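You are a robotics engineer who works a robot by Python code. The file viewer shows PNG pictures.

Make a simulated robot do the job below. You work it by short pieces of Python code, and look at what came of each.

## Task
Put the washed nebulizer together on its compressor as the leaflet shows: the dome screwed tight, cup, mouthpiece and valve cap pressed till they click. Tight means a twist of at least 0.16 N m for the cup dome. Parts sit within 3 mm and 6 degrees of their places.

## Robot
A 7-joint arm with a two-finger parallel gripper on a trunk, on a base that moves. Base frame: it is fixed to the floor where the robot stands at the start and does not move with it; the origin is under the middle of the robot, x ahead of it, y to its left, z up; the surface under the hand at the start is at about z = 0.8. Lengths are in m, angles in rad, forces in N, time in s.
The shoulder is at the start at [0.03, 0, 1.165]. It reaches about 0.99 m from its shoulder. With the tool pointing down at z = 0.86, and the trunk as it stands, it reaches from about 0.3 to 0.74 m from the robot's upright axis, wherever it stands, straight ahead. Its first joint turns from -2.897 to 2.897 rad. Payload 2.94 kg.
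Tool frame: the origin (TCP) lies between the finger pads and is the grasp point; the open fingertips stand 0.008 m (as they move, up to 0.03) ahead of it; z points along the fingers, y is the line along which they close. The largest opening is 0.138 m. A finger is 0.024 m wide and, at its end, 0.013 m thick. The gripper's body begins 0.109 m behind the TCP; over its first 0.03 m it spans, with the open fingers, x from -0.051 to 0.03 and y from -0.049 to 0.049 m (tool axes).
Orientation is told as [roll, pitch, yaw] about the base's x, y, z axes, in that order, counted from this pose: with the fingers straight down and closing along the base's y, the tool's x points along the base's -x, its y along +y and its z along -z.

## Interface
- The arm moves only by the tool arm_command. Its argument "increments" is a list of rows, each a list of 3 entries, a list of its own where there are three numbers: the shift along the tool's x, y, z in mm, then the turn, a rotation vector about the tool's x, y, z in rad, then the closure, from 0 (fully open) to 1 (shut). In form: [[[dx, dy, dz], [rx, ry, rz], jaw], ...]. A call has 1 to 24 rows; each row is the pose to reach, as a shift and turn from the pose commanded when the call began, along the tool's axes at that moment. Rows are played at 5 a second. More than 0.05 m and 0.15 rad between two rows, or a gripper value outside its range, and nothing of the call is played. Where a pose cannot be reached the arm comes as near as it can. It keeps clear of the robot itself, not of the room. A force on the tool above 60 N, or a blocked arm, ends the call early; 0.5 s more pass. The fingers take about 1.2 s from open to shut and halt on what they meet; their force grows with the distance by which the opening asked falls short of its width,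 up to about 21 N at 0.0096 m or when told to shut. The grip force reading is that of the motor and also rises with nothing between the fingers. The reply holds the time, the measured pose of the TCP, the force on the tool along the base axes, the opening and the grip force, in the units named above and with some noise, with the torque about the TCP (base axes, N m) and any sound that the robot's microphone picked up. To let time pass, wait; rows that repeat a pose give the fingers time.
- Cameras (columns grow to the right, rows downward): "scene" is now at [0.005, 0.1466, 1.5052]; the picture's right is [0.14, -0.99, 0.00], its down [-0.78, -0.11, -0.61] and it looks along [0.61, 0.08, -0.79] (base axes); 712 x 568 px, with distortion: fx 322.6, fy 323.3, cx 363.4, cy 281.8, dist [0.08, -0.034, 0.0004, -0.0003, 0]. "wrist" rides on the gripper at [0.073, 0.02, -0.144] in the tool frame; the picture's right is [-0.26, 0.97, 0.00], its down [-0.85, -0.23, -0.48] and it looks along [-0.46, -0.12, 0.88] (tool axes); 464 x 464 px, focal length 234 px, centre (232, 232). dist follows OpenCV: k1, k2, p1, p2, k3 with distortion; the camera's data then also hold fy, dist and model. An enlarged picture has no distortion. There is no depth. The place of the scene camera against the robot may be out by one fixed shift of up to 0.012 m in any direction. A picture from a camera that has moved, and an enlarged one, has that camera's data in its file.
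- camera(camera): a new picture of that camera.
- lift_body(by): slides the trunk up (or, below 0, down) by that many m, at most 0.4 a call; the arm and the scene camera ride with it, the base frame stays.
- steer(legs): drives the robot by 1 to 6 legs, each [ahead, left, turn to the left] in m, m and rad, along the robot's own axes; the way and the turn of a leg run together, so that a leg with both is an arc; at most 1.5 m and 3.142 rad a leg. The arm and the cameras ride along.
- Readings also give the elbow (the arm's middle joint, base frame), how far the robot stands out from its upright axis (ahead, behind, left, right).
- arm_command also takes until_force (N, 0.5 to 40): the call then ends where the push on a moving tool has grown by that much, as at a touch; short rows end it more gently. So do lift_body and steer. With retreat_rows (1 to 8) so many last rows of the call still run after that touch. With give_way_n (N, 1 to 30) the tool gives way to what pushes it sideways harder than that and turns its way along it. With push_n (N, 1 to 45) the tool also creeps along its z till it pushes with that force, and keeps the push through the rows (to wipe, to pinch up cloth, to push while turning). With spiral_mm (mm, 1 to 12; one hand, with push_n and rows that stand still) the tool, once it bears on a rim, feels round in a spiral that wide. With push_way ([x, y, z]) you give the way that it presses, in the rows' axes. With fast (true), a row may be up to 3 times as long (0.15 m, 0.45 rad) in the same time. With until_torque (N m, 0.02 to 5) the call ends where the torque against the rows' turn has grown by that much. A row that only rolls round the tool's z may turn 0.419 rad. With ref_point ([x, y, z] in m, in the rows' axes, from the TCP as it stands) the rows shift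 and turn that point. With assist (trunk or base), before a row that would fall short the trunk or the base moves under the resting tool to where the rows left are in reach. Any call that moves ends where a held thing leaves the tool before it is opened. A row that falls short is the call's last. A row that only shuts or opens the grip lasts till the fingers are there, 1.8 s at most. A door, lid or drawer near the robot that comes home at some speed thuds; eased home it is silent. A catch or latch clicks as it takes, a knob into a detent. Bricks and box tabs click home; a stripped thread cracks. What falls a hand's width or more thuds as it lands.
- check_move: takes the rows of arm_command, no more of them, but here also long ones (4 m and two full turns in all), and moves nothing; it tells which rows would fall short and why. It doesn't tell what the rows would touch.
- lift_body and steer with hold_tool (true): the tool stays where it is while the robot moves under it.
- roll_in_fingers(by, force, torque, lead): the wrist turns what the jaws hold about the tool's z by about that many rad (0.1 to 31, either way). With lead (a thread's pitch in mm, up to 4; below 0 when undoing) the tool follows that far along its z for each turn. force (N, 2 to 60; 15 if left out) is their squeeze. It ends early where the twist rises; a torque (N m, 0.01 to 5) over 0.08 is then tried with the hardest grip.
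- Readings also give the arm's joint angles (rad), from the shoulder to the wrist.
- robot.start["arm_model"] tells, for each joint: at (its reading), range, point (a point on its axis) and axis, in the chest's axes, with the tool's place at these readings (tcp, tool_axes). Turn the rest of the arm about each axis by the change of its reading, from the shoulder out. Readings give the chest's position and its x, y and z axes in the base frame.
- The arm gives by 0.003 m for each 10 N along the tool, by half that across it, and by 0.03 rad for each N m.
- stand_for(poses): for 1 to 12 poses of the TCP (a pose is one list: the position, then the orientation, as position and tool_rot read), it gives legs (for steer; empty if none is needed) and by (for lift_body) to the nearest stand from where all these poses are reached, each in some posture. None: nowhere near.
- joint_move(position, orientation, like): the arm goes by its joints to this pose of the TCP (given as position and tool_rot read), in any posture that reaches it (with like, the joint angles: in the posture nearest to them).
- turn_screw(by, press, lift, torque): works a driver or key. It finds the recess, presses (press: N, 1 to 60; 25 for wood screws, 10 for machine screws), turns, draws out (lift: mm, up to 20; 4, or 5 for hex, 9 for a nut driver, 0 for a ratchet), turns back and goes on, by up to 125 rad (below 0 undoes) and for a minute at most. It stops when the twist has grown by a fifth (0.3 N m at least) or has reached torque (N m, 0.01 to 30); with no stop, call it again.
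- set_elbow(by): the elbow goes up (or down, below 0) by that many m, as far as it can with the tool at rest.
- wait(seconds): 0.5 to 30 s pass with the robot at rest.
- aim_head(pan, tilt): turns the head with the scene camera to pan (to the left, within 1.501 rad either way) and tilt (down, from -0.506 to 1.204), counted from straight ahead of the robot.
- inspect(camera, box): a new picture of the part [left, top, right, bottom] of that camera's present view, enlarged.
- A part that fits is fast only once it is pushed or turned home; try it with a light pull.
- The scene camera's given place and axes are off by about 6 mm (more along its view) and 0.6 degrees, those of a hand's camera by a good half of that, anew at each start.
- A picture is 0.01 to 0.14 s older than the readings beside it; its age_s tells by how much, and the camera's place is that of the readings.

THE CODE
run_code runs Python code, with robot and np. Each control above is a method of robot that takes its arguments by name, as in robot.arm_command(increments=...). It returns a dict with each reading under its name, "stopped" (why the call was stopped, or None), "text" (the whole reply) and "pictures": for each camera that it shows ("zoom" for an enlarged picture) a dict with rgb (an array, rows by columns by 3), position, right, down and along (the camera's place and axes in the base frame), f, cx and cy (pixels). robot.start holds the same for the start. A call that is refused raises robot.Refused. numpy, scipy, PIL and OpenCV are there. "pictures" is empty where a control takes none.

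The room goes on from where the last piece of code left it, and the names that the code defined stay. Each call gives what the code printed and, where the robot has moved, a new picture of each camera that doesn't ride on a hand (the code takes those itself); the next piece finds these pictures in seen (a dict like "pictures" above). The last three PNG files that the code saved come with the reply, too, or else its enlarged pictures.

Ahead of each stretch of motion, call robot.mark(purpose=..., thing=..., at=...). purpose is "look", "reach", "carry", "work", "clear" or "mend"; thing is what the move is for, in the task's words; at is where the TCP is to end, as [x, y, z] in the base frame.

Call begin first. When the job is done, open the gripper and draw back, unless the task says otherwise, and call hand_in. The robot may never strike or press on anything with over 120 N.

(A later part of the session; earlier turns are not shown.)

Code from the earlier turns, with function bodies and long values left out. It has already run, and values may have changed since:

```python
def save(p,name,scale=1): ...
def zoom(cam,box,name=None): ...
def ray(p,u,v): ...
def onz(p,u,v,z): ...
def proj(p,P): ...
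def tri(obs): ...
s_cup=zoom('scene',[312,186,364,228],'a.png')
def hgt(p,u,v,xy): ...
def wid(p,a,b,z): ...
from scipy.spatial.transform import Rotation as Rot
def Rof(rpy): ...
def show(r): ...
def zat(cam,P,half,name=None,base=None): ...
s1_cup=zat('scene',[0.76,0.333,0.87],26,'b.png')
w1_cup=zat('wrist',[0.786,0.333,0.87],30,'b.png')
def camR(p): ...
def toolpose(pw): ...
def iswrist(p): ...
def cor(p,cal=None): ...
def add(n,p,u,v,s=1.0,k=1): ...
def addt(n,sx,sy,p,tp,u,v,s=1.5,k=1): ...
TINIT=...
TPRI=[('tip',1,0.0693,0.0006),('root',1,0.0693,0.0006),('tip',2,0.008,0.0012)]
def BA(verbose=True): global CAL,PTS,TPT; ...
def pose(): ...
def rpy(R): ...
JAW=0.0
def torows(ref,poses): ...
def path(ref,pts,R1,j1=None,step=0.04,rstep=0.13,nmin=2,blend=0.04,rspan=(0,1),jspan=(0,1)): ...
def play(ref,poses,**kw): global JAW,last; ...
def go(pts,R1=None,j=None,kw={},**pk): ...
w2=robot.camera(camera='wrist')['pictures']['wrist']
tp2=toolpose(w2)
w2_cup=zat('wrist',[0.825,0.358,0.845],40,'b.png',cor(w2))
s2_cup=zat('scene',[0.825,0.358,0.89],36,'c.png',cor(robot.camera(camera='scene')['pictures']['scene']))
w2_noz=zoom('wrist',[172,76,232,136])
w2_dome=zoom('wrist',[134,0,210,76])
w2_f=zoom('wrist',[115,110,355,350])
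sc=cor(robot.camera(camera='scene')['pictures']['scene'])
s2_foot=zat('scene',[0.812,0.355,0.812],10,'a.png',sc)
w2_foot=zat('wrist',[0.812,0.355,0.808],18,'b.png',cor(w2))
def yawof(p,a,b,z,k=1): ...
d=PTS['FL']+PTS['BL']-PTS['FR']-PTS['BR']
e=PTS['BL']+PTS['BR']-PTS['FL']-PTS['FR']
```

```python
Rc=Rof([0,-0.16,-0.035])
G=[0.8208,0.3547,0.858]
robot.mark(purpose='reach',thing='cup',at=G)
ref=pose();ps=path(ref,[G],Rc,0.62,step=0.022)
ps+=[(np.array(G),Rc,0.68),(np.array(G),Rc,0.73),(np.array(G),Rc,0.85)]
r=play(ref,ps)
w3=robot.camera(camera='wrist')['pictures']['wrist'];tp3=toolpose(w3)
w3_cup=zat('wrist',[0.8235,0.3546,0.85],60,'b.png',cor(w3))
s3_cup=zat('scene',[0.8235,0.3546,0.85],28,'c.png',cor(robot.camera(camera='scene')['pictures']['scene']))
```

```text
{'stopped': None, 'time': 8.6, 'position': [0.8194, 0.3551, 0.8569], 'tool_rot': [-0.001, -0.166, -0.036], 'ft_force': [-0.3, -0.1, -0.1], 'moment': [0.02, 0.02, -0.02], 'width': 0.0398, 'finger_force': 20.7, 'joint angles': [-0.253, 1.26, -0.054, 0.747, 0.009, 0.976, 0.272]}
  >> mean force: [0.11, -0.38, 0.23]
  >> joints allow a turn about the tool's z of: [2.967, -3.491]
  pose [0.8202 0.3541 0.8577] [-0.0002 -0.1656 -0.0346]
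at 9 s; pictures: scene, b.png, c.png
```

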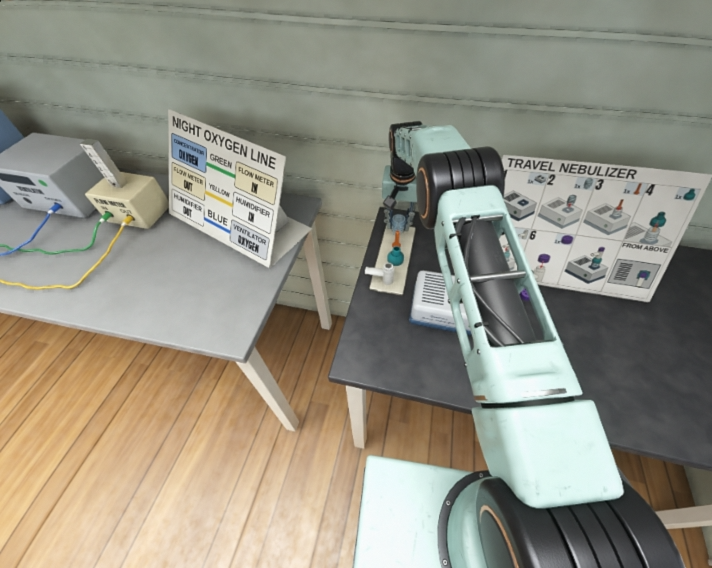

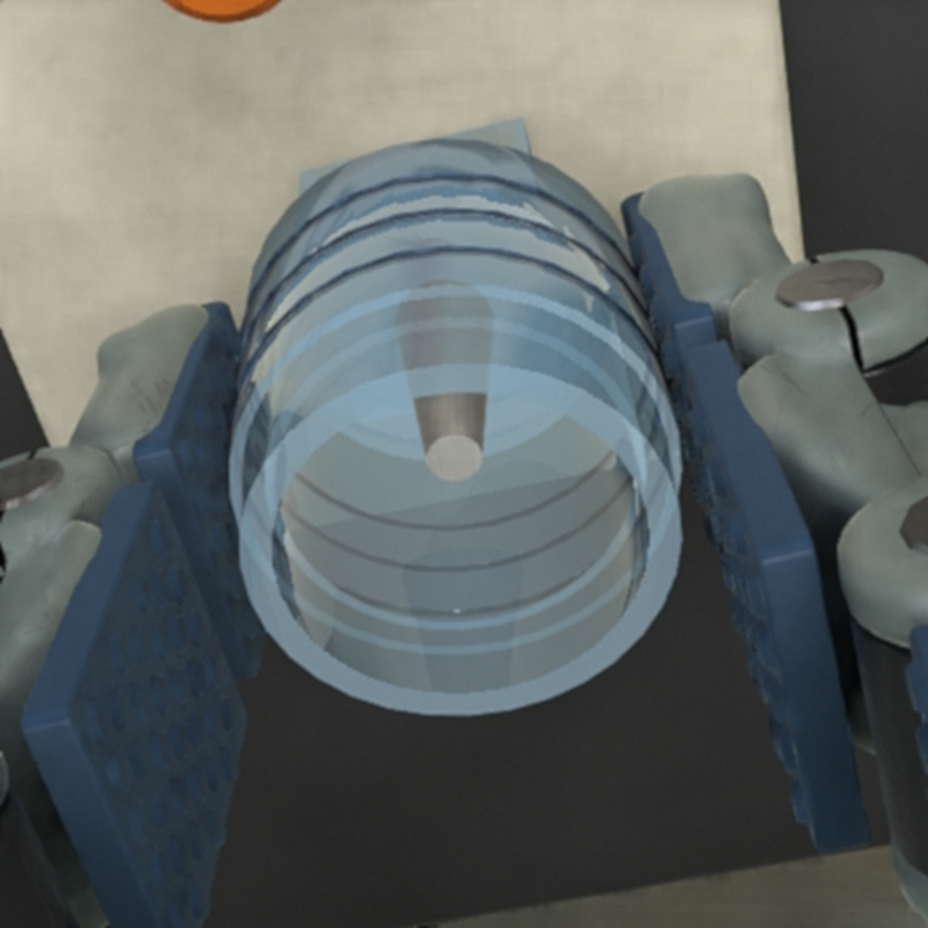

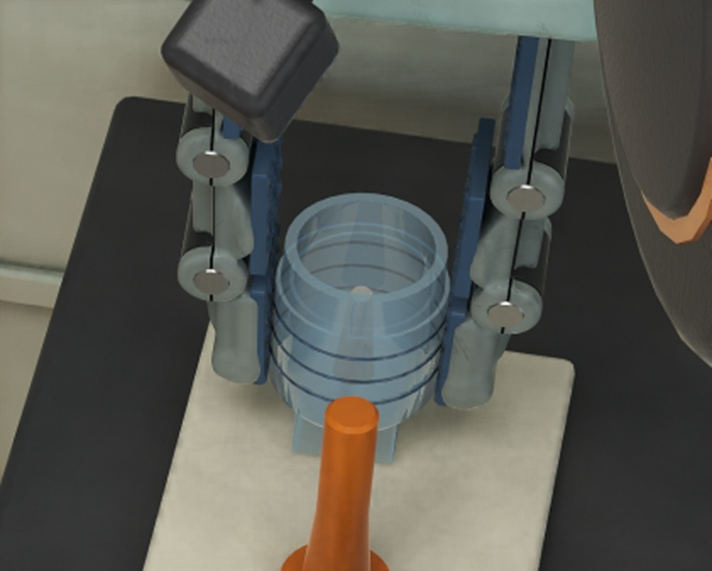

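```python
A,B,L,yc=yawof(w3_cup,(524,117),(300,172),0.807,2);print(A,B,L,yc)
foot=(A+B)/2+0.012*np.array([np.cos(yc),np.sin(yc),0]);print('foot',foot,'pin',onz(cor(w3_cup),453.5/2,458/2,0.8485))
foot_t=tp3[1].T@(foot-tp3[0]);print(foot_t)
Rs=Rot.from_euler('z',-0.0859-yc).as_matrix()@tp3[1];print(rpy(Rs))
sock=PTS['hole'].copy()
T=sock+[0,0,0.030]-Rs@foot_t;print(T)
robot.mark(purpose='carry',thing='cup',at=list(T))
r=go([tp3[0]+[-0.002,0,0.095],[0.60,0.195,0.985],T],Rs,step=0.04,blend=0.04)
w4=robot.camera(camera='wrist')['pictures']['wrist'];tp4=toolpose(w4)
w4_cup=zat('wrist',sock+[0,0,0.04],60,'b.png',cor(w4))
s4_cup=zat('scene',sock+[0,0,0.035],32,'c.png',cor(robot.camera(camera='scene')['pictures']['scene']))
```

```text
[0.8124 0.3666 0.807 ] [0.8112 0.3424 0.807 ] 0.024217424385206757 -0.05354630022795582
foot [0.8238 0.3538 0.807 ] pin [0.8233 0.3538 0.8485]
[ 0.0049 -0.0001  0.0506]
[-0.0002 -0.1656 -0.0669]
[0.5575 0.1666 0.9571]
{'stopped': None, 'time': 11.7, 'position': [0.5561, 0.1676, 0.9578], 'tool_rot': [-0.005, -0.164, -0.065], 'ft_force': [-0.6, 0.3, -1.3], 'moment': [0.02, 0.02, 0.0], 'width': 0.0384, 'finger_force': 20.9, 'joint angles': [0.017, 0.384, -0.056, 2.115, 0.037, 0.48, -0.033]}
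  >> joints allow a turn about the tool's z of: [4.014, -4.014]
  pose [0.5552 0.1672 0.959 ] [-0.0048 -0.1648 -0.0655]
at 12 s; pictures: scene, b.png, c.png
```

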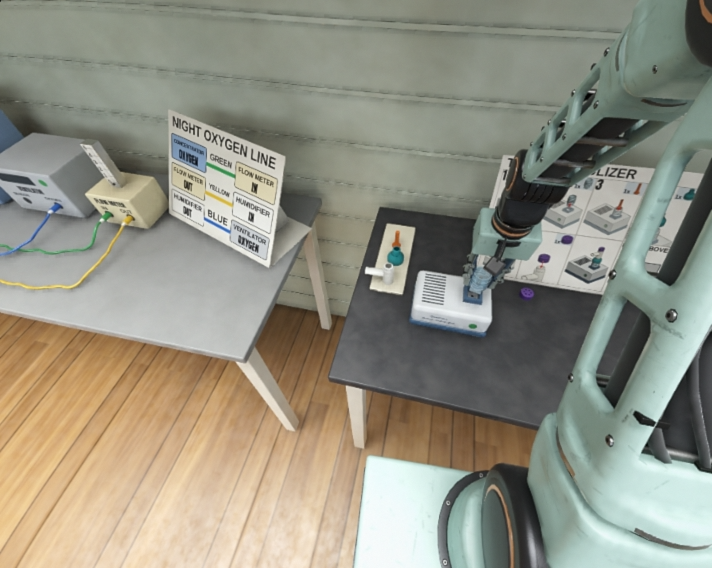

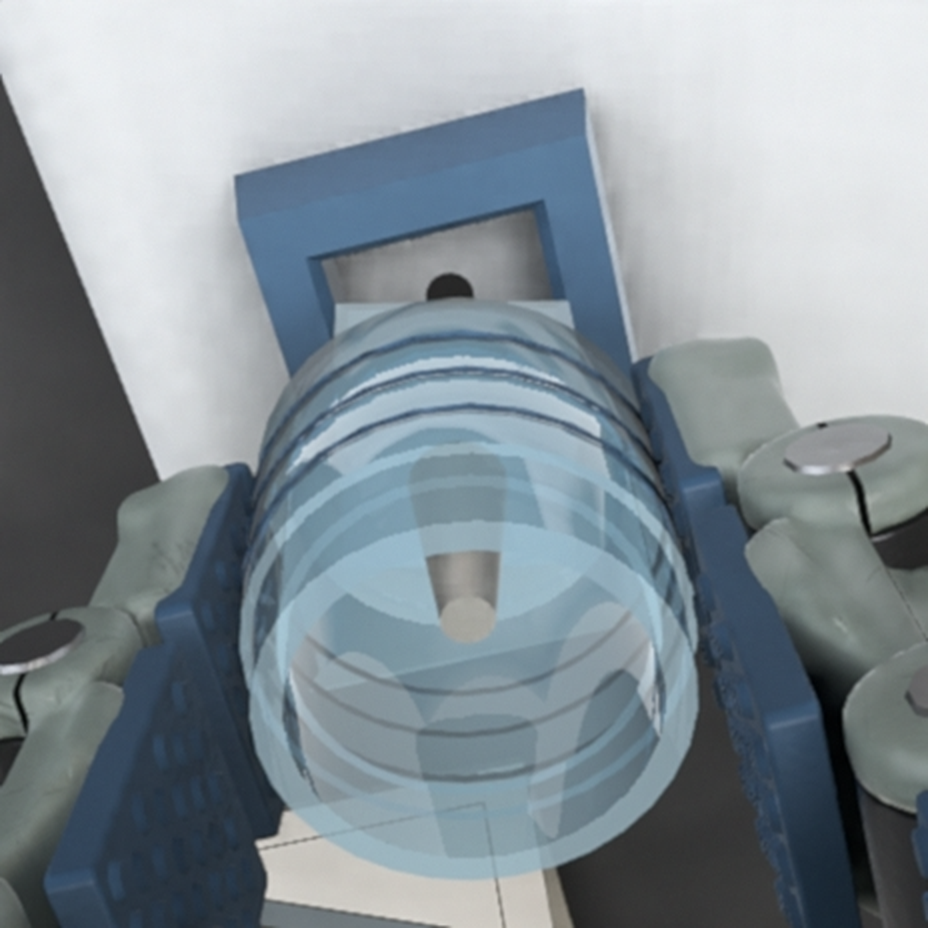

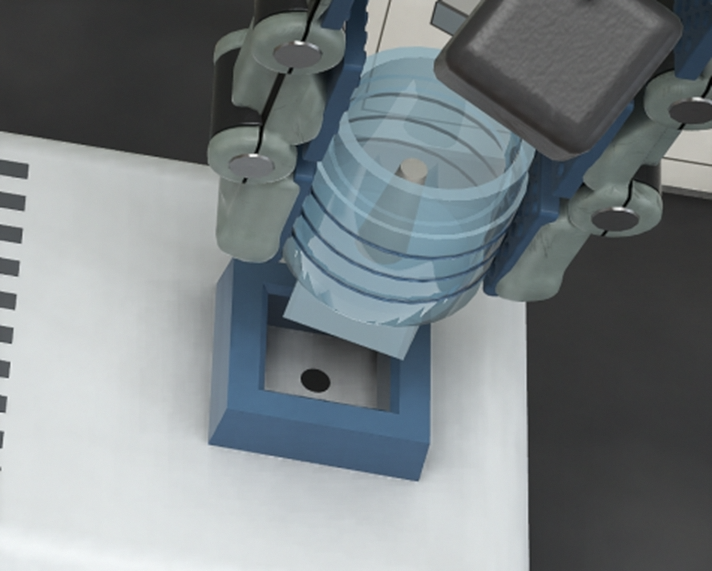

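```python
for n,u,v in [('FLb',583,88),('FRb',235,176),('FR',239,221),('FL',587,131)]: add(n,w4_cup,u,v,0.8,2)
for n,u,v in [('FLb',208.5,444),('FRb',420,481),('hole',315.5,380.5)]: add(n,s4_cup,u,v,1)
add('h4FL',w4_cup,568,299,.7,2);add('h4FR',w4_cup,335,304,.7,2);add('h4FL',s4_cup,283,317);add('h4FR',s4_cup,404,360)
add('h4pin',w4_cup,468,620,.7,2);add('h4pin',s4_cup,413,170,1.2)
TINIT.update({'piv4':[.013,.032,-.005]})
addt('piv4',1,1,w4_cup,tp4,838,446,.7,2);addt('piv4',1,1,s4_cup,tp4,252,165,1);addt('piv4',1,-1,s4_cup,tp4,615,219,1);addt('piv4',1,-1,w4_cup,tp4,36,642,1.2,2)
BA()
A,B=PTS['h4FL'],PTS['h4FR'];zf=(A[2]+B[2])/2
print(yawof(w4_cup,(568,299),(335,304),zf,2),yawof(s4_cup,(283,317),(404,360),zf))
print('expected foot',tp4[0]+tp4[1]@foot_t)
```

```text
cal [-0.0004  0.0028  0.0098 -0.0043  0.0016 -0.0046 -0.0063 -0.0026  0.0165
 -0.0004 -0.0069  0.0035] 
sd [0.0002 0.0008 0.0014 0.0014 0.0012 0.0006 0.0013 0.0014 0.0014 0.0011
 0.0016 0.0011] rms 0.6000989004779832
BL [0.5828 0.1844 0.8865] [0.0006 0.0003 0.0016]
BR [0.5792 0.1447 0.8868] [0.0006 0.0003 0.0016]
FL [0.5429 0.1879 0.8864] [0.0006 0.0003 0.0016]
FLb [0.5422 0.189  0.8746] [0.0006 0.0003 0.0016]
FR [0.5396 0.1481 0.8863] [0.0006 0.0003 0.0016]
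FRb [0.5385 0.1471 0.8747] [0.0006 0.0003 0.0016]
cap [0.639  0.0093 0.8123] [0.0008 0.0004 0.0017]
cupFL [0.8136 0.3671 0.8045] [0.0008 0.0003 0.0018]
cupFR [0.8115 0.3429 0.8061] [0.0012 0.0004 0.0019]
cuptop [0.823  0.3546 0.8616] [0.0011 0.0003 0.0018]
dometop [0.7135 0.3502 0.8508] [0.0006 0.0003 0.0016]
h4FL [0.551  0.1816 0.9079] [0.0008 0.0003 0.0018]
h4FR [0.5435 0.1586 0.9079] [0.0008 0.0004 0.0019]
h4pin [0.561  0.1657 0.9451] [0.0014 0.0005 0.0024]
hole [0.5611 0.1663 0.8748] [0.0006 0.0003 0.0016]
mptop [0.6359 0.3665 0.8665] [0.0011 0.0003 0.0019]
noztop [0.77   0.3519 0.8601] [0.0006 0.0003 0.0016]
pin [0.8243 0.3546 0.8469] [0.0007 0.0003 0.0016]
T mr [ 0.0113  0.0708 -0.0629] [0.0002 0.0004 0.0015]
T mt [ 0.0114  0.0699 -0.0301] [0.0002 0.0004 0.0015]
T piv [ 0.0126  0.0827 -0.0261] [0.0003 0.0003 0.0016]
T piv2 [ 0.0129  0.0453 -0.0054] [0.0004 0.0002 0.0016]
T piv4 [ 0.0128  0.0327 -0.0051] [0.0004 0.0001 0.0017]
T pivb2 [ 0.0127  0.0462 -0.0453] [0.0004 0.0002 0.0016]
T root [ 0.0113  0.0698 -0.0234] [0.0002 0.0004 0.0015]
T tip [0.0117 0.0687 0.0088] [0.0002 0.0004 0.0014]
T tip2 [0.0115 0.0314 0.0287] [0.0003 0.0003 0.0016]
big tip (558.0, 456.0) [-0.5891 -2.8318]
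big root (611.0, 324.0) [-2.2819 -0.9655]
big root (647.0, 373.0) [-2.8255  0.4843]
(array([0.5508, 0.1819, 0.9079]), array([0.5432, 0.1589, 0.9079]), np.float64(0.02421724690214726), np.float64(-0.31852829010012645)) (array([0.5512, 0.1815, 0.9079]), array([0.5436, 0.1586, 0.9079]), np.float64(0.02413893637566789), np.float64(-0.3201105691806736))
expected foot [0.5587 0.1666 0.9083]
at 12 s; pictures: none, as the robot has not moved
```

```python
yc=-0.319;foot=(A+B)/2+0.012*np.array([np.cos(yc),np.sin(yc),0]);foot_t=tp4[1].T@(foot-tp4[0]);print(foot,foot_t)
Rs=Rot.from_euler('z',-0.0859-yc).as_matrix()@tp4[1];e=rpy(Rs);Rs=Rof([0,-0.1656,e[2]])
sock=PTS['hole'].copy()
T=sock+[0,0,0.0155]-Rs@foot_t;print(T)
robot.mark(purpose='carry',thing='cup',at=list(T))
r=go([T],Rs,nmin=4)
w5=robot.camera(camera='wrist')['pictures']['wrist'];tp5=toolpose(w5);print('foot',tp5[0]+tp5[1]@foot_t)
w5_cup=zat('wrist',sock+[-0.005,0,0.015],36,'b.png',cor(w5))
s5_cup=zat('scene',sock+[0,0,0.02],26,'c.png',cor(robot.camera(camera='scene')['pictures']['scene']))
```

```text
[0.5586 0.1664 0.9079] [ 0.005  -0.0004  0.051 ]
[0.5576 0.1661 0.9414]
{'stopped': None, 'time': 13.0, 'position': [0.5589, 0.1671, 0.9399], 'tool_rot': [0.001, -0.168, 0.159], 'ft_force': [0.0, -0.3, -0.5], 'moment': [0.01, -0.04, 0.02], 'width': 0.0384, 'finger_force': 20.4, 'joint angles': [0.141, 0.429, 0.056, 2.115, 0.049, 0.435, -0.298]}
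  >> joints allow a turn about the tool's z of: [4.189, -3.665]
  pose [0.558  0.1677 0.9409] [ 0.0007 -0.1701  0.1621]
foot [0.5617 0.168  0.8898]
at 13 s; pictures: scene, b.png, c.png
```

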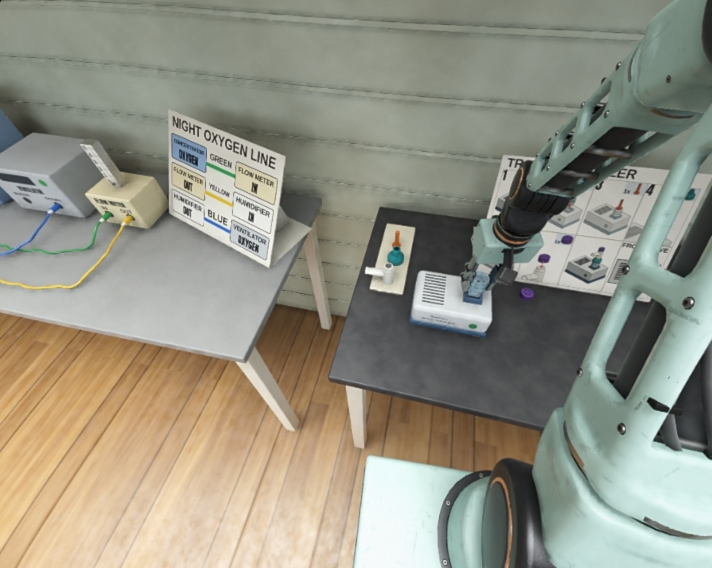

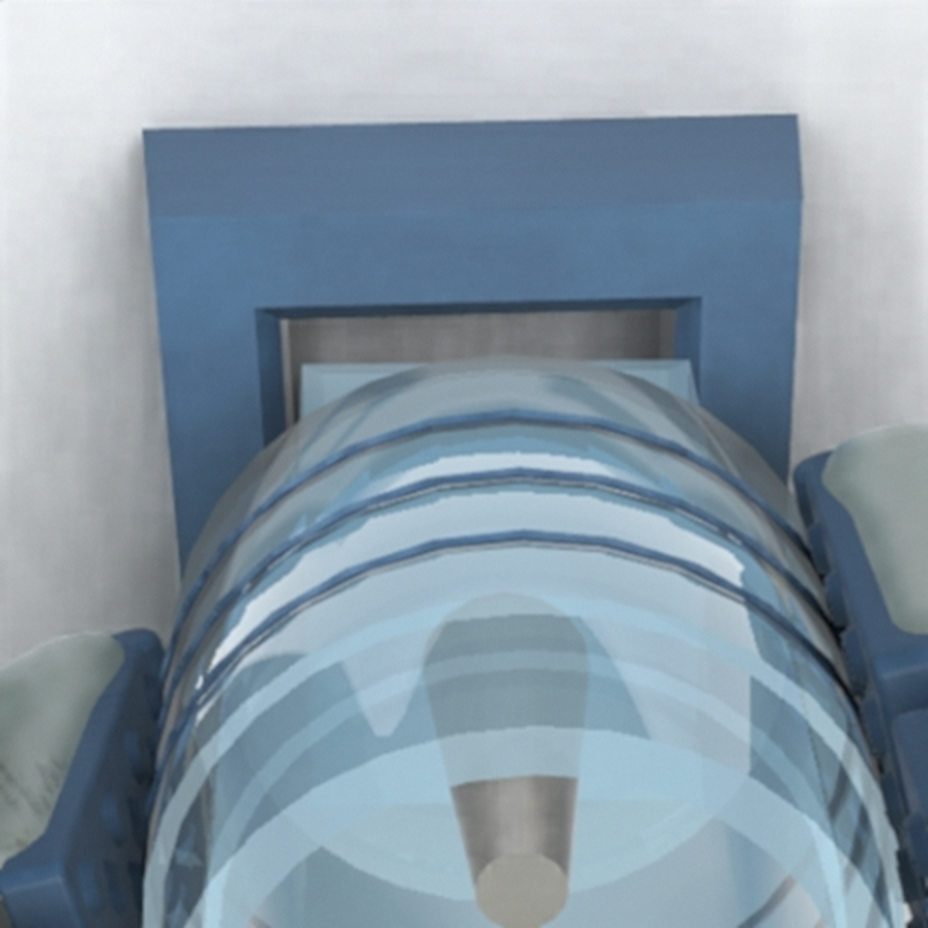

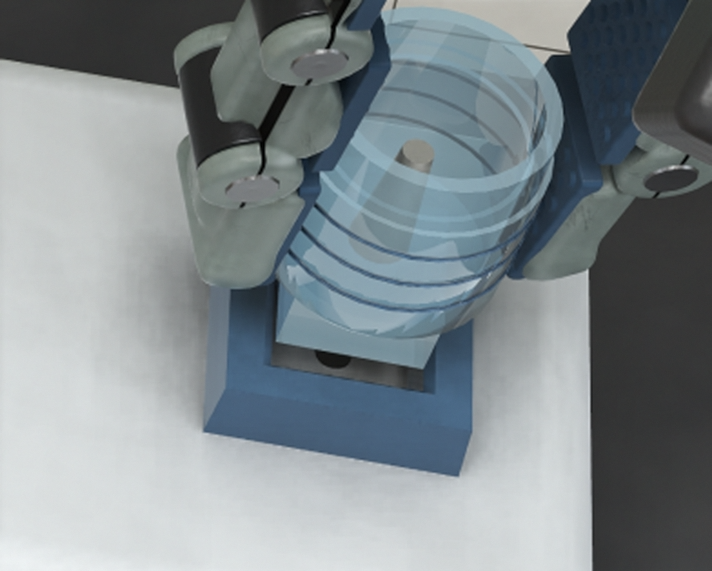

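```python
def t2(pw,uw,ps,us): return tri([(cor(pw),uw[0]/2-.25,uw[1]/2-.25),(cor(ps),*us)])
fl=t2(w5_cup,(690,360),s5_cup,(276,342));fr=t2(w5_cup,(302,364),s5_cup,(423,369))
bl=t2(w5_cup,(797,114),s5_cup,(203,432));br=t2(w5_cup,(143,129),s5_cup,(459,477))
print(fl,fr,bl,br)
n=np.array([np.cos(-.086),np.sin(-.086),0])
f5=(fl[0]+fr[0])/2+0.012*n;k5=(bl[0]+br[0])/2+0.021*n;print(f5,k5,f5-k5)
print(yawof(w5_cup,(690,360),(302,364),0.8898,2)[2:],yawof(w5_cup,(797,114),(143,129),0.8747,2)[2:])
```

```text
(array([0.549 , 0.181 , 0.8929]), [0.000374901805216323, 0.0003749018052164695]) (array([0.5467, 0.1572, 0.8926]), [0.00037054301525756, 0.00037054301525776487]) (array([0.5405, 0.1897, 0.8771]), [0.00038838510019583475, 0.00038838510019575793]) (array([0.5369, 0.1481, 0.8769]), [0.000516169404335519, 0.0005161694043356917])
[0.5598 0.1681 0.8927] [0.5596 0.1671 0.877 ] [0.0002 0.001  0.0158]
(np.float64(0.02420500619390721), np.float64(-0.10500615143776802)) (np.float64(0.042079696255688685), np.float64(-0.0888433003318124))
at 13 s; pictures: none, as the robot has not moved
```

```python
ref=pose();Rs=Rot.from_euler('z',0.013).as_matrix()@ref[1]
robot.mark(purpose='work',thing='cup',at=list(ref[0]+[-.0002,-.001,-.016]))
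ps=[(ref[0]+[-.0002,-.001,-d/1000],Rs,JAW) for d in (1,3,5,7,9,11,12.5,14,15.5,17)]
r=play(ref,ps,until_force=6)
w6=robot.camera(camera='wrist')['pictures']['wrist'];tp6=toolpose(w6);print('foot',tp6[0]+tp6[1]@foot_t)
w6_cup=zat('wrist',sock+[-0.005,0,0.015],36,'b.png',cor(w6))
s6_cup=zat('scene',sock+[0,0,0.02],26,'c.png',cor(robot.camera(camera='scene')['pictures']['scene']))
```

```text
{'stopped': "stopped in row 10: the force on the tool changed by as much as was asked; the commanded pose now lies on the row's line, as far along as the tool got", 'time': 15.6, 'position': [0.5588, 0.1671, 0.9259], 'tool_rot': [0.002, -0.165, 0.177], 'ft_force': [0.3, 3.3, 1.4], 'moment': [0.01, 0.06, -0.01], 'width': 0.0384, 'finger_force': 20.7, 'joint angles': [0.152, 0.464, 0.063, 2.114, 0.047, 0.408, -0.318]}
  >> joints allow a turn about the tool's z of: [4.189, -3.665]
  >> heard: snap
  >> stopped in row 10: the force on the tool changed by as much as was asked; the commanded pose now lies on the row's line, as far along as the tool got
  pose [0.5587 0.1665 0.9258] [ 0.003  -0.165   0.1784]
foot [0.5621 0.167  0.8747]
at 16 s; pictures: scene, b.png, c.png
```

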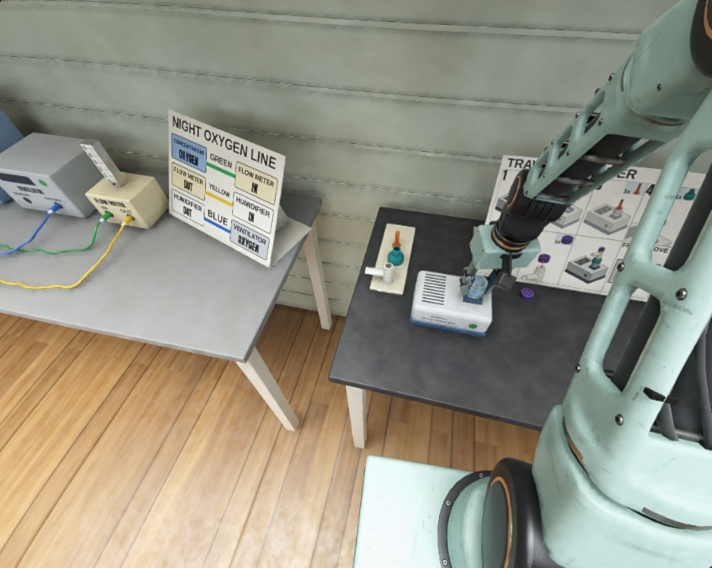

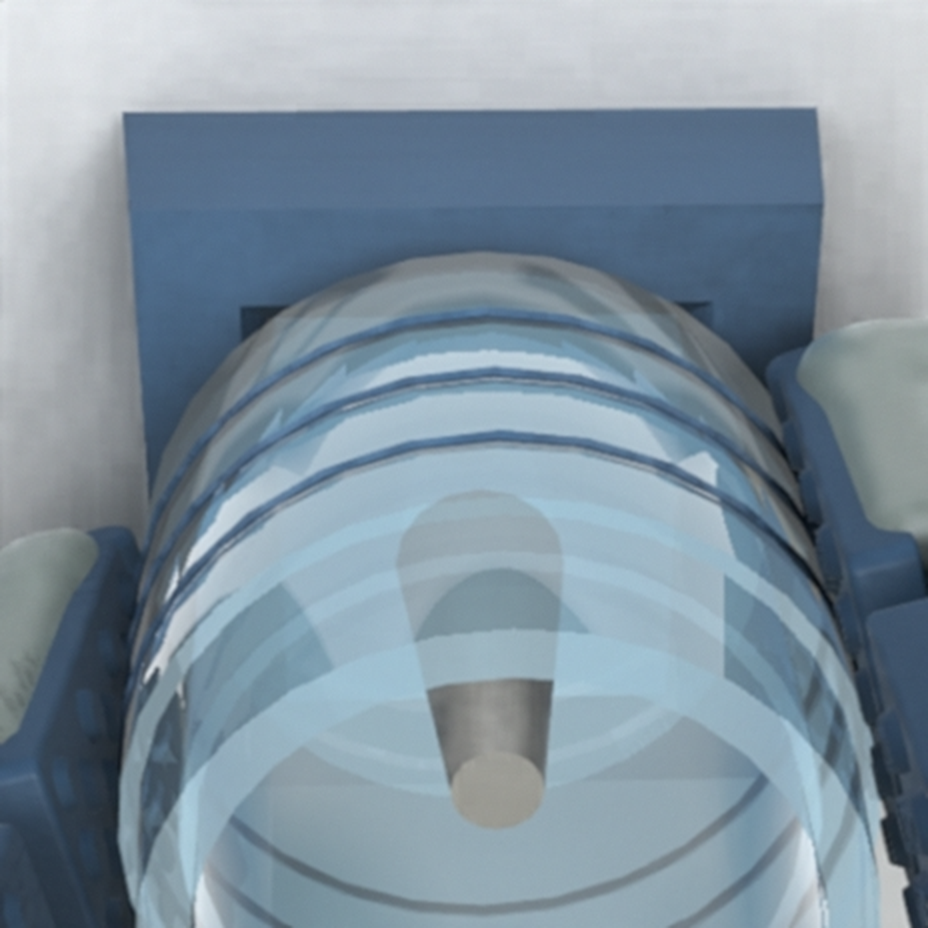

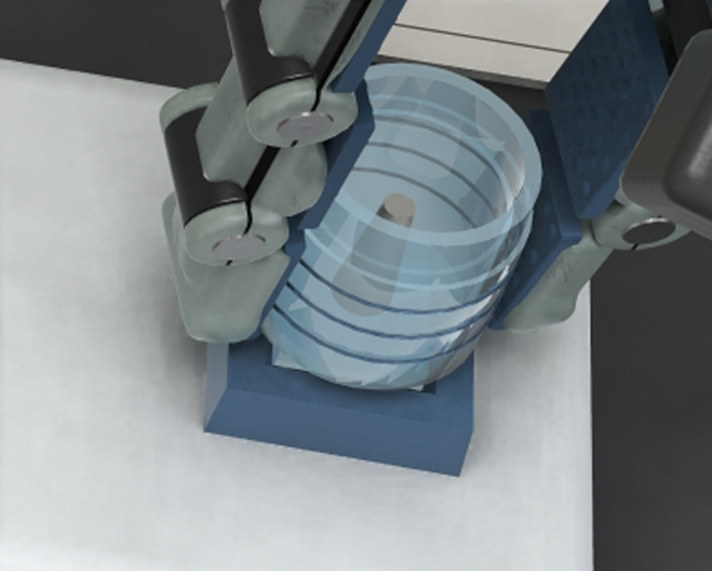

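```python
ref=pose()
robot.mark(purpose='work',thing='cup',at=list(ref[0]+[0,0,.001]))
ps=[(ref[0]+[0,0.0003,d/1000],ref[1],JAW) for d in (0.5,1.0,1.5,1.5,1.5)]
r=play(ref,ps)
s7_cup=zat('scene',sock+[0,0,0.02],26,'c.png',cor(robot.camera(camera='scene')['pictures']['scene']))
```

```text
{'stopped': None, 'time': 16.7, 'position': [0.5588, 0.1671, 0.9259], 'tool_rot': [0.001, -0.164, 0.18], 'ft_force': [0.0, 0.1, -4.8], 'moment': [0.01, 0.08, 0.01], 'width': 0.0384, 'finger_force': 20.7, 'joint angles': [0.15, 0.463, 0.063, 2.115, 0.045, 0.407, -0.318]}
  >> mean force: [0.22, 0.64, -5.17]
  >> joints allow a turn about the tool's z of: [4.189, -3.665]
  pose [0.5586 0.1665 0.9258] [ 0.0027 -0.1648  0.179 ]
at 17 s; pictures: scene, c.png
```

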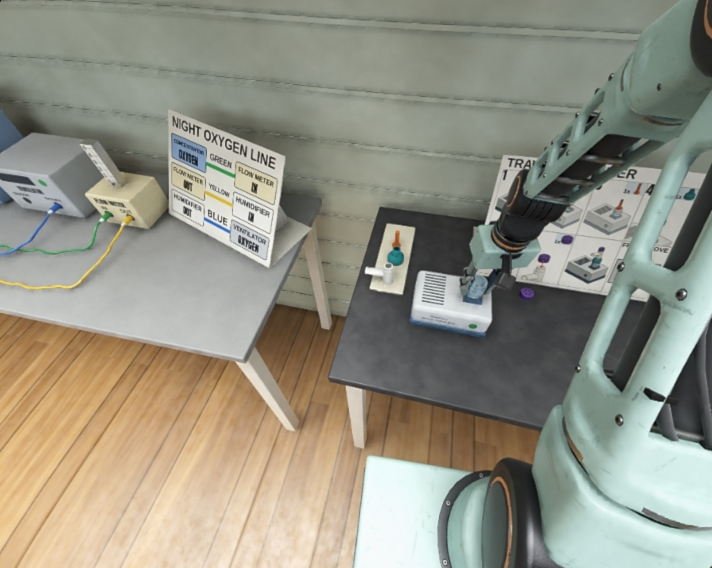

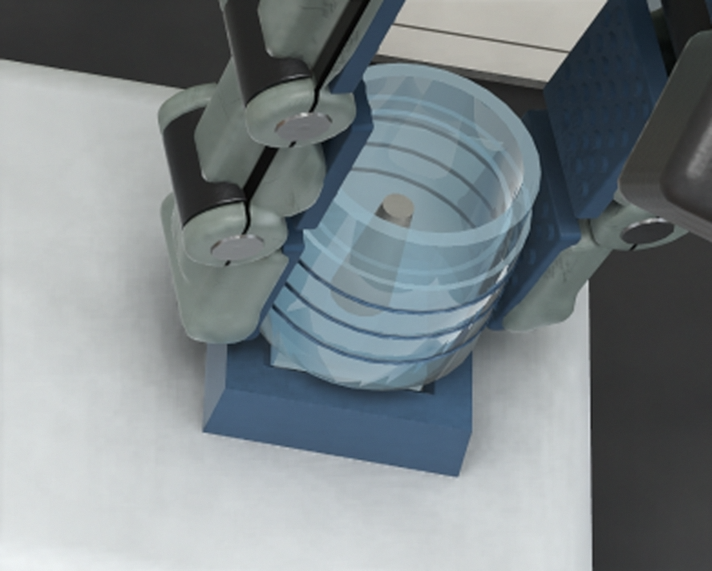

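```python
pin=PTS['pin'];c2=cor(w2_cup)
rin=np.linalg.norm(onz(c2,421/2,740/2,0.8612)[:2]-pin[:2]);print('rin',rin,np.linalg.norm(onz(c2,421/2,771/2,0.8612)[:2]-pin[:2]))
for z in (0.818,0.820,0.822,0.824,0.826): print(z,np.linalg.norm(onz(c2,420/2,546/2,z)[:2]-pin[:2]),onz(c2,414.5/2,363/2,z)-pin)
ref=pose();Rn=Rof([0,0,0.1]);N1=np.array([0.770,0.3519,0.905])
robot.mark(purpose='clear',thing='cup',at=list(ref[0]+[0,0,.055]))
ps=[(ref[0]+[0,0,-.001],ref[1],0.70),(ref[0]+[0,0,-.001],ref[1],0.60)];JAW=0.60
ps+=path(ref,[ref[0]+[-.004,0,.055]],Rof([0,-0.12,0.16]),0.58,step=0.03)
r=play(ref,ps)
w7=robot.camera(camera='wrist')['pictures']['wrist'];tp7=toolpose(w7)
w7_cup=zat('wrist',sock+[0,0,0.03],44,'a.png',cor(w7))
robot.mark(purpose='reach',thing='nozzle',at=list(N1))
r=go([[0.58,0.185,0.99],[0.76,0.345,0.96],N1],Rn,0.76,step=0.045,blend=0.04)
w8=robot.camera(camera='wrist')['pictures']['wrist'];tp8=toolpose(w8);save(w8,'b.png',2)
s8=zat('scene',[0.77,0.352,0.86],28,'c.png',cor(robot.camera(camera='scene')['pictures']['scene']))
```

```text
rin 0.01578732365691989 0.018555445784853457
0.818 0.019254447565538034 [ 0.0019 -0.0004 -0.0289]
0.82 0.018335022337632144 [ 0.0011 -0.0002 -0.0269]
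0.822 0.017415598254390874 [ 0.0004 -0.     -0.0249]
0.824 0.016496175507209828 [-0.0004  0.0002 -0.0229]
0.826 0.015576754332673323 [-0.0011  0.0004 -0.0209]
{'stopped': None, 'time': 18.3, 'position': [0.5549, 0.1673, 0.983], 'tool_rot': [0.0, -0.119, 0.162], 'ft_force': [0.4, 0.0, -0.1], 'moment': [-0.01, 0.0, 0.0], 'width': 0.0581, 'finger_force': 0.0, 'joint angles': [0.124, 0.353, 0.042, 2.058, 0.03, 0.616, -0.271]}
  >> joints allow a turn about the tool's z of: [4.189, -3.665]
  >> heard: pop
  pose [0.5545 0.1669 0.984 ] [ 0.0023 -0.1205  0.1625]
{'stopped': None, 'time': 20.6, 'position': [0.7693, 0.3511, 0.9032], 'tool_rot': [-0.003, 0.004, 0.094], 'ft_force': [-0.4, 1.6, 0.6], 'moment': [0.01, -0.07, 0.0], 'width': 0.033, 'finger_force': 0.1, 'joint angles': [-0.222, 1.155, 0.021, 0.813, -0.023, 1.176, 0.141]}
  >> joints allow a turn about the tool's z of: [3.142, -3.316]
  pose [0.7698 0.3508 0.9027] [-0.0031  0.0026  0.0978]
at 21 s; pictures: scene, a.png, b.png, c.png
```

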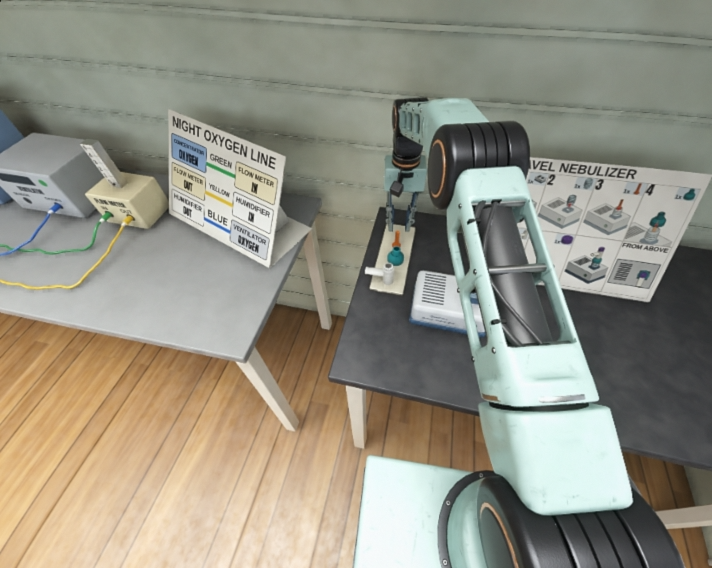

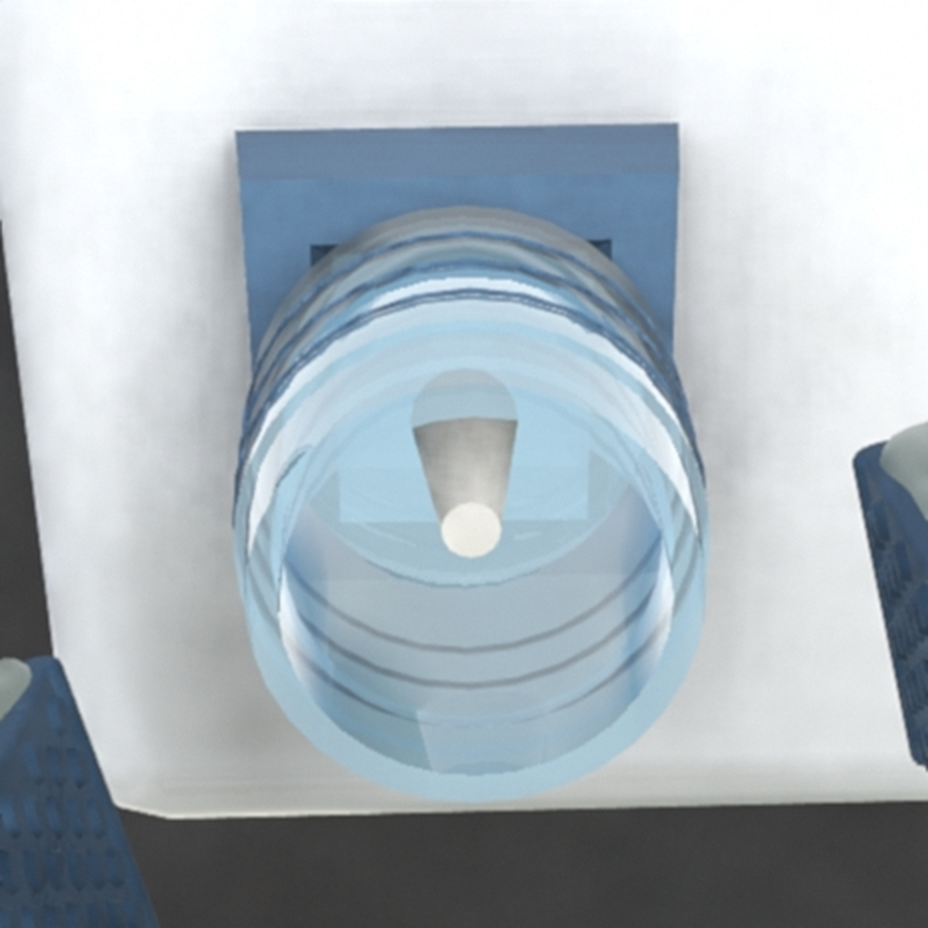

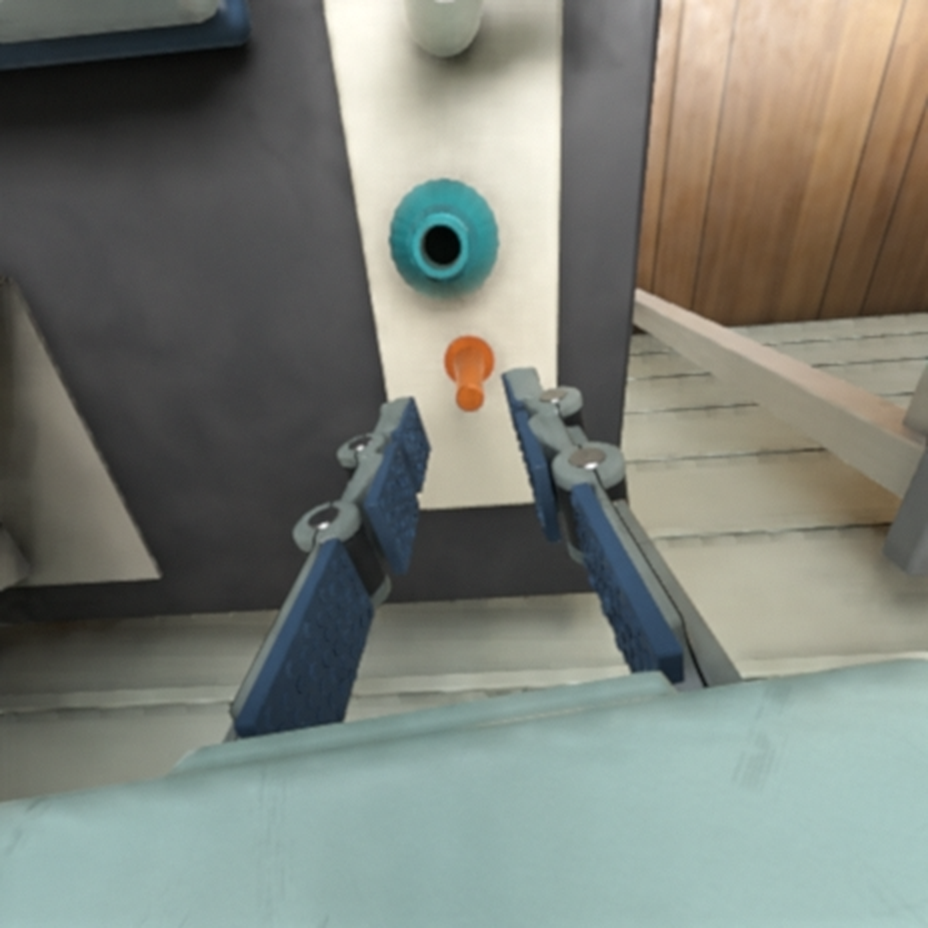

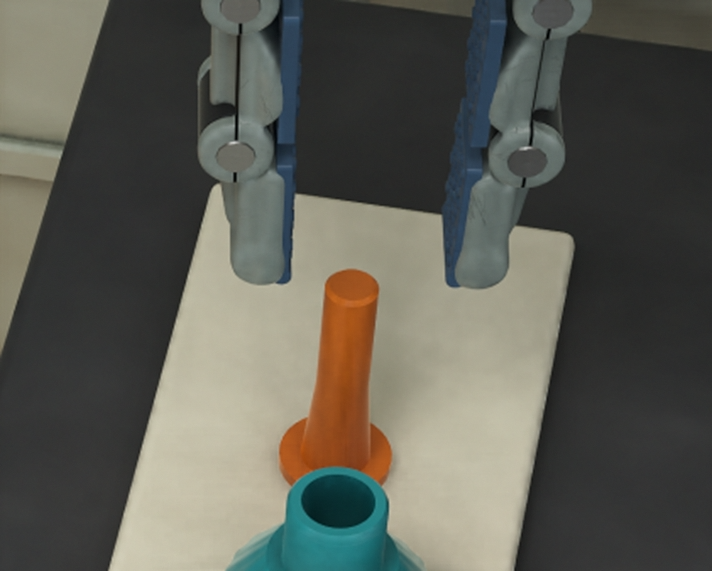

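```python
def cupstate(p,flb,frb,pinuv,rimfar=None):
    A,B,L,y=yawof(p,flb,frb,0.8747,2);c=(A+B)/2+0.021*np.array([np.cos(y),np.sin(y),0])
    H=hgt(cor(p),pinuv[0]/2,pinuv[1]/2,c);print('sock',c,L,y,'pin on axis',H,H[2]-0.8747)
    return c
cupstate(w5_cup,(797,114),(143,129),(523,891))
cupstate(w6_cup,(817,107),(123,112),(498,790))
k7=cupstate(w7_cup,(678,122),(235,130),(470.5,529.5))
print(onz(cor(w7_cup),471/2,802/2,0.8747+.0561)-k7, onz(cor(w7_cup),471/2,774/2,0.8747+.0561)-k7)
sc=robot.camera(camera='scene')['pictures']['scene']
a=zat('scene',sock+[0,0,0.02],40,'c.png',cor(sc))
```

```text
sock [0.5608 0.1674 0.8747] 0.042079696255688685 -0.0888433003318124 pin on axis [0.5608 0.1681 0.9312] 0.056451167745947606
sock [0.5612 0.1671 0.8747] 0.04193503034814414 -0.08980173017322102 pin on axis [0.5612 0.167  0.9165] 0.041837465437049914
sock [0.561  0.1671 0.8747] 0.042008121159394556 -0.08866443385359882 pin on axis [0.561  0.167  0.9186] 0.04393770206331793
[ 0.0196 -0.0024  0.0561] [ 0.0168 -0.0022  0.0561]
at 21 s; pictures: c.png
```

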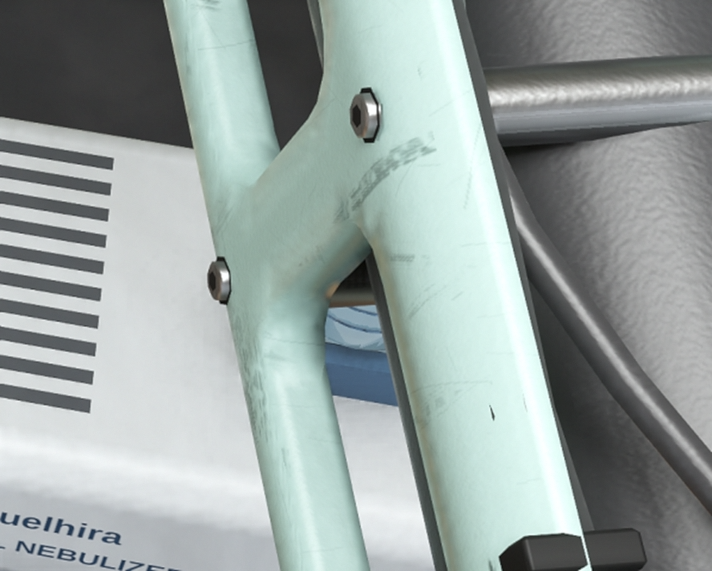

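```python
w8_noz=zat('wrist',[0.77,0.352,0.84],30,None,cor(w8));w8_dome=zat('wrist',[0.7135,0.350,0.84],38,None,cor(w8))
Rc=Rof([0,0,0.178]);G=np.array([0.561,0.1668,0.929])
robot.mark(purpose='mend',thing='cup',at=list(G))
r=go([[0.755,0.34,0.955],[0.575,0.18,1.0],G+[0,0,0.048]],Rc,0.58,step=0.045,blend=0.04)
w9=robot.camera(camera='wrist')['pictures']['wrist'];tp9=toolpose(w9)
w9_cup=zat('wrist',sock+[0,0,0.03],44,'a.png',cor(w9))
s9_cup=zat('scene',sock+[0,0,0.02],26,'c.png',cor(robot.camera(camera='scene')['pictures']['scene']))
```

```text
{'stopped': None, 'time': 23.0, 'position': [0.5604, 0.1666, 0.9792], 'tool_rot': [0.003, -0.004, 0.175], 'ft_force': [0.0, -0.3, -0.2], 'moment': [0.01, -0.01, -0.01], 'width': 0.057, 'finger_force': 0.0, 'joint angles': [0.091, 0.435, 0.024, 1.936, -0.01, 0.768, -0.237]}
  >> joints allow a turn about the tool's z of: [4.189, -3.665]
  pose [0.5615 0.1657 0.9782] [ 0.0003 -0.0059  0.1761]
at 23 s; pictures: scene, a.png, c.png
```

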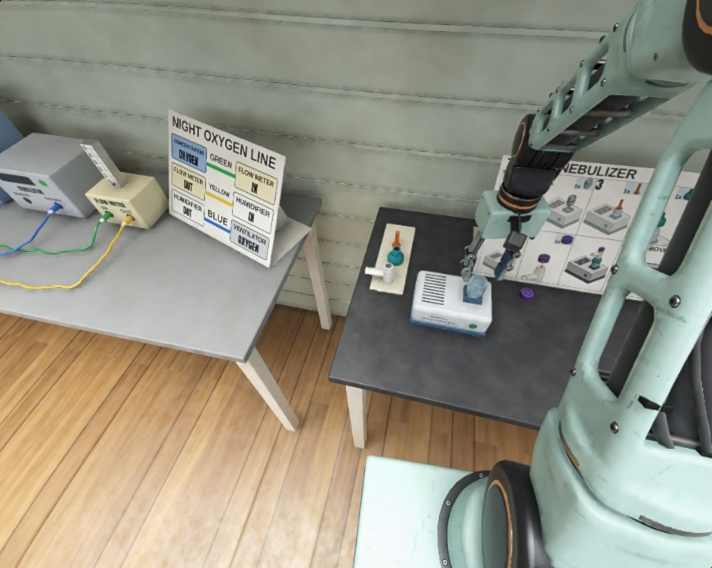

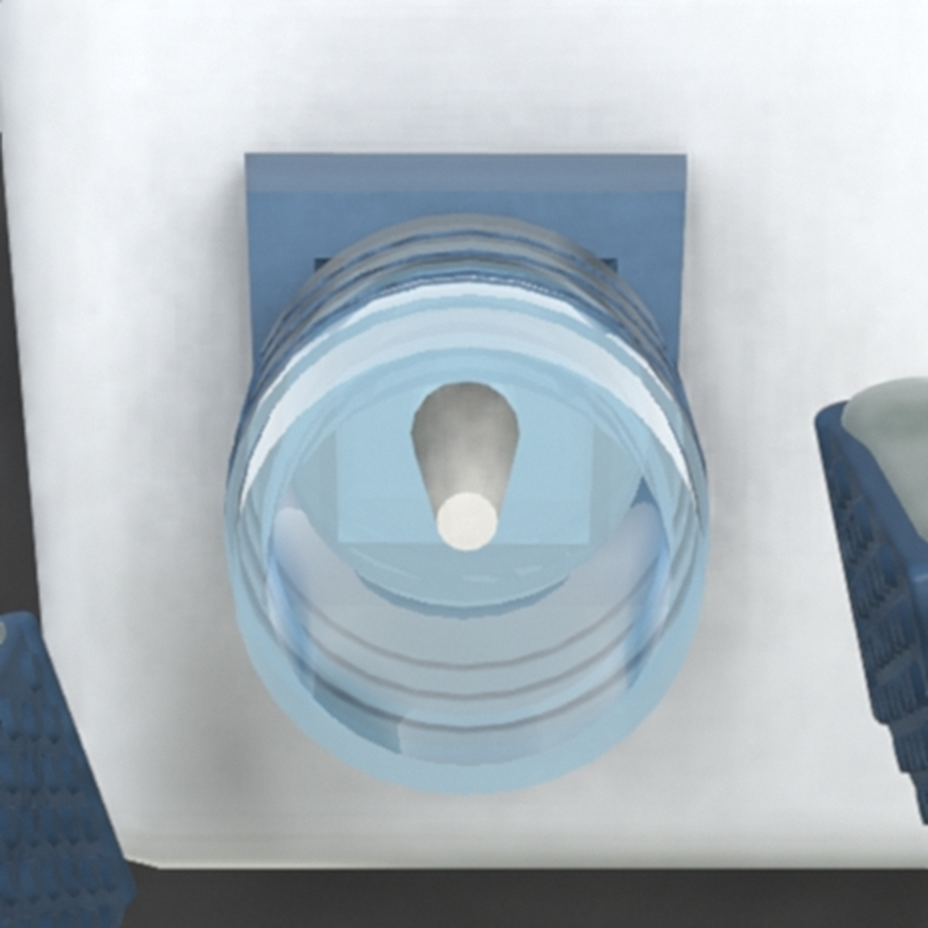

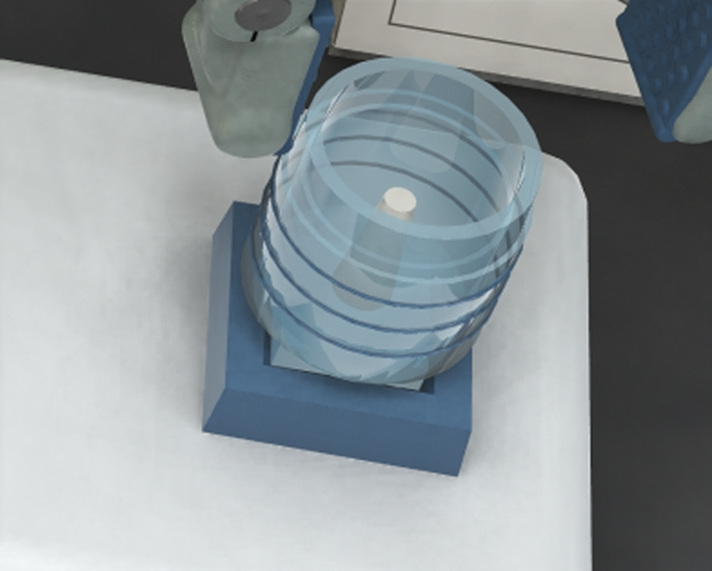

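```python
ref=pose();ps=path(ref,[G],Rc,0.64,step=0.022)
ps+=[(G,Rc,0.70),(G,Rc,0.80)]
r=play(ref,ps)
ref=pose();F=np.array(r['ft_force'])
robot.mark(purpose='mend',thing='cup',at=list(ref[0]+[0,0,-.002]))
```

```text
{'stopped': None, 'time': 24.8, 'position': [0.5599, 0.1653, 0.929], 'tool_rot': [0.002, 0.005, 0.176], 'ft_force': [-0.7, 0.2, 0.1], 'moment': [-0.01, -0.01, -0.01], 'width': 0.0384, 'finger_force': 21.1, 'joint angles': [0.087, 0.532, 0.021, 1.951, -0.016, 0.66, -0.232]}
  >> mean force: [-0.26, 0.47, 0.32]
  >> joints allow a turn about the tool's z of: [4.189, -3.665]
  pose [0.5602 0.166  0.9296] [0.0026 0.0023 0.1751]
at 25 s; pictures: scene
```

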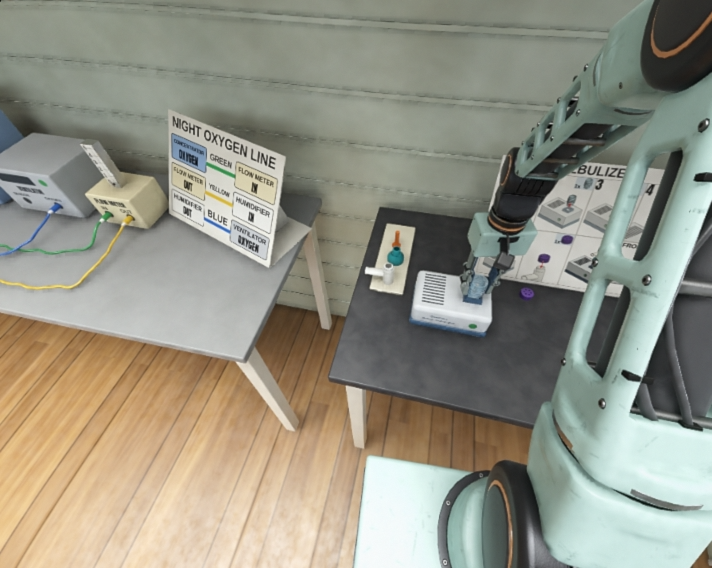

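```python
ps=[(ref[0]+[0,0,-d/1000],ref[1],JAW) for d in (1,2,3,4,5,6,7)]
r=play(ref,ps,until_force=12)
s10=zat('scene',sock+[0,0,0.02],26,'c.png',cor(robot.camera(camera='scene')['pictures']['scene']))
```

```text
{'stopped': "stopped in row 6: the force on the tool changed by as much as was asked; the commanded pose now lies on the row's line, as far along as the tool got", 'time': 26.6, 'position': [0.5612, 0.1665, 0.9284], 'tool_rot': [-0.005, 0.001, 0.173], 'ft_force': [0.6, 0.6, 2.4], 'moment': [-0.16, -0.06, -0.04], 'width': 0.0384, 'finger_force': 21.2, 'joint angles': [0.079, 0.532, 0.016, 1.957, -0.021, 0.653, -0.222]}
  >> joints allow a turn about the tool's z of: [4.189, -3.665]
  >> heard: snap
  >> stopped in row 6: the force on the tool changed by as much as was asked; the commanded pose now lies on the row's line, as far along as the tool got
  pose [0.56   0.1678 0.9295] [-0.005   0.0004  0.1742]
at 27 s; pictures: scene, c.png
```

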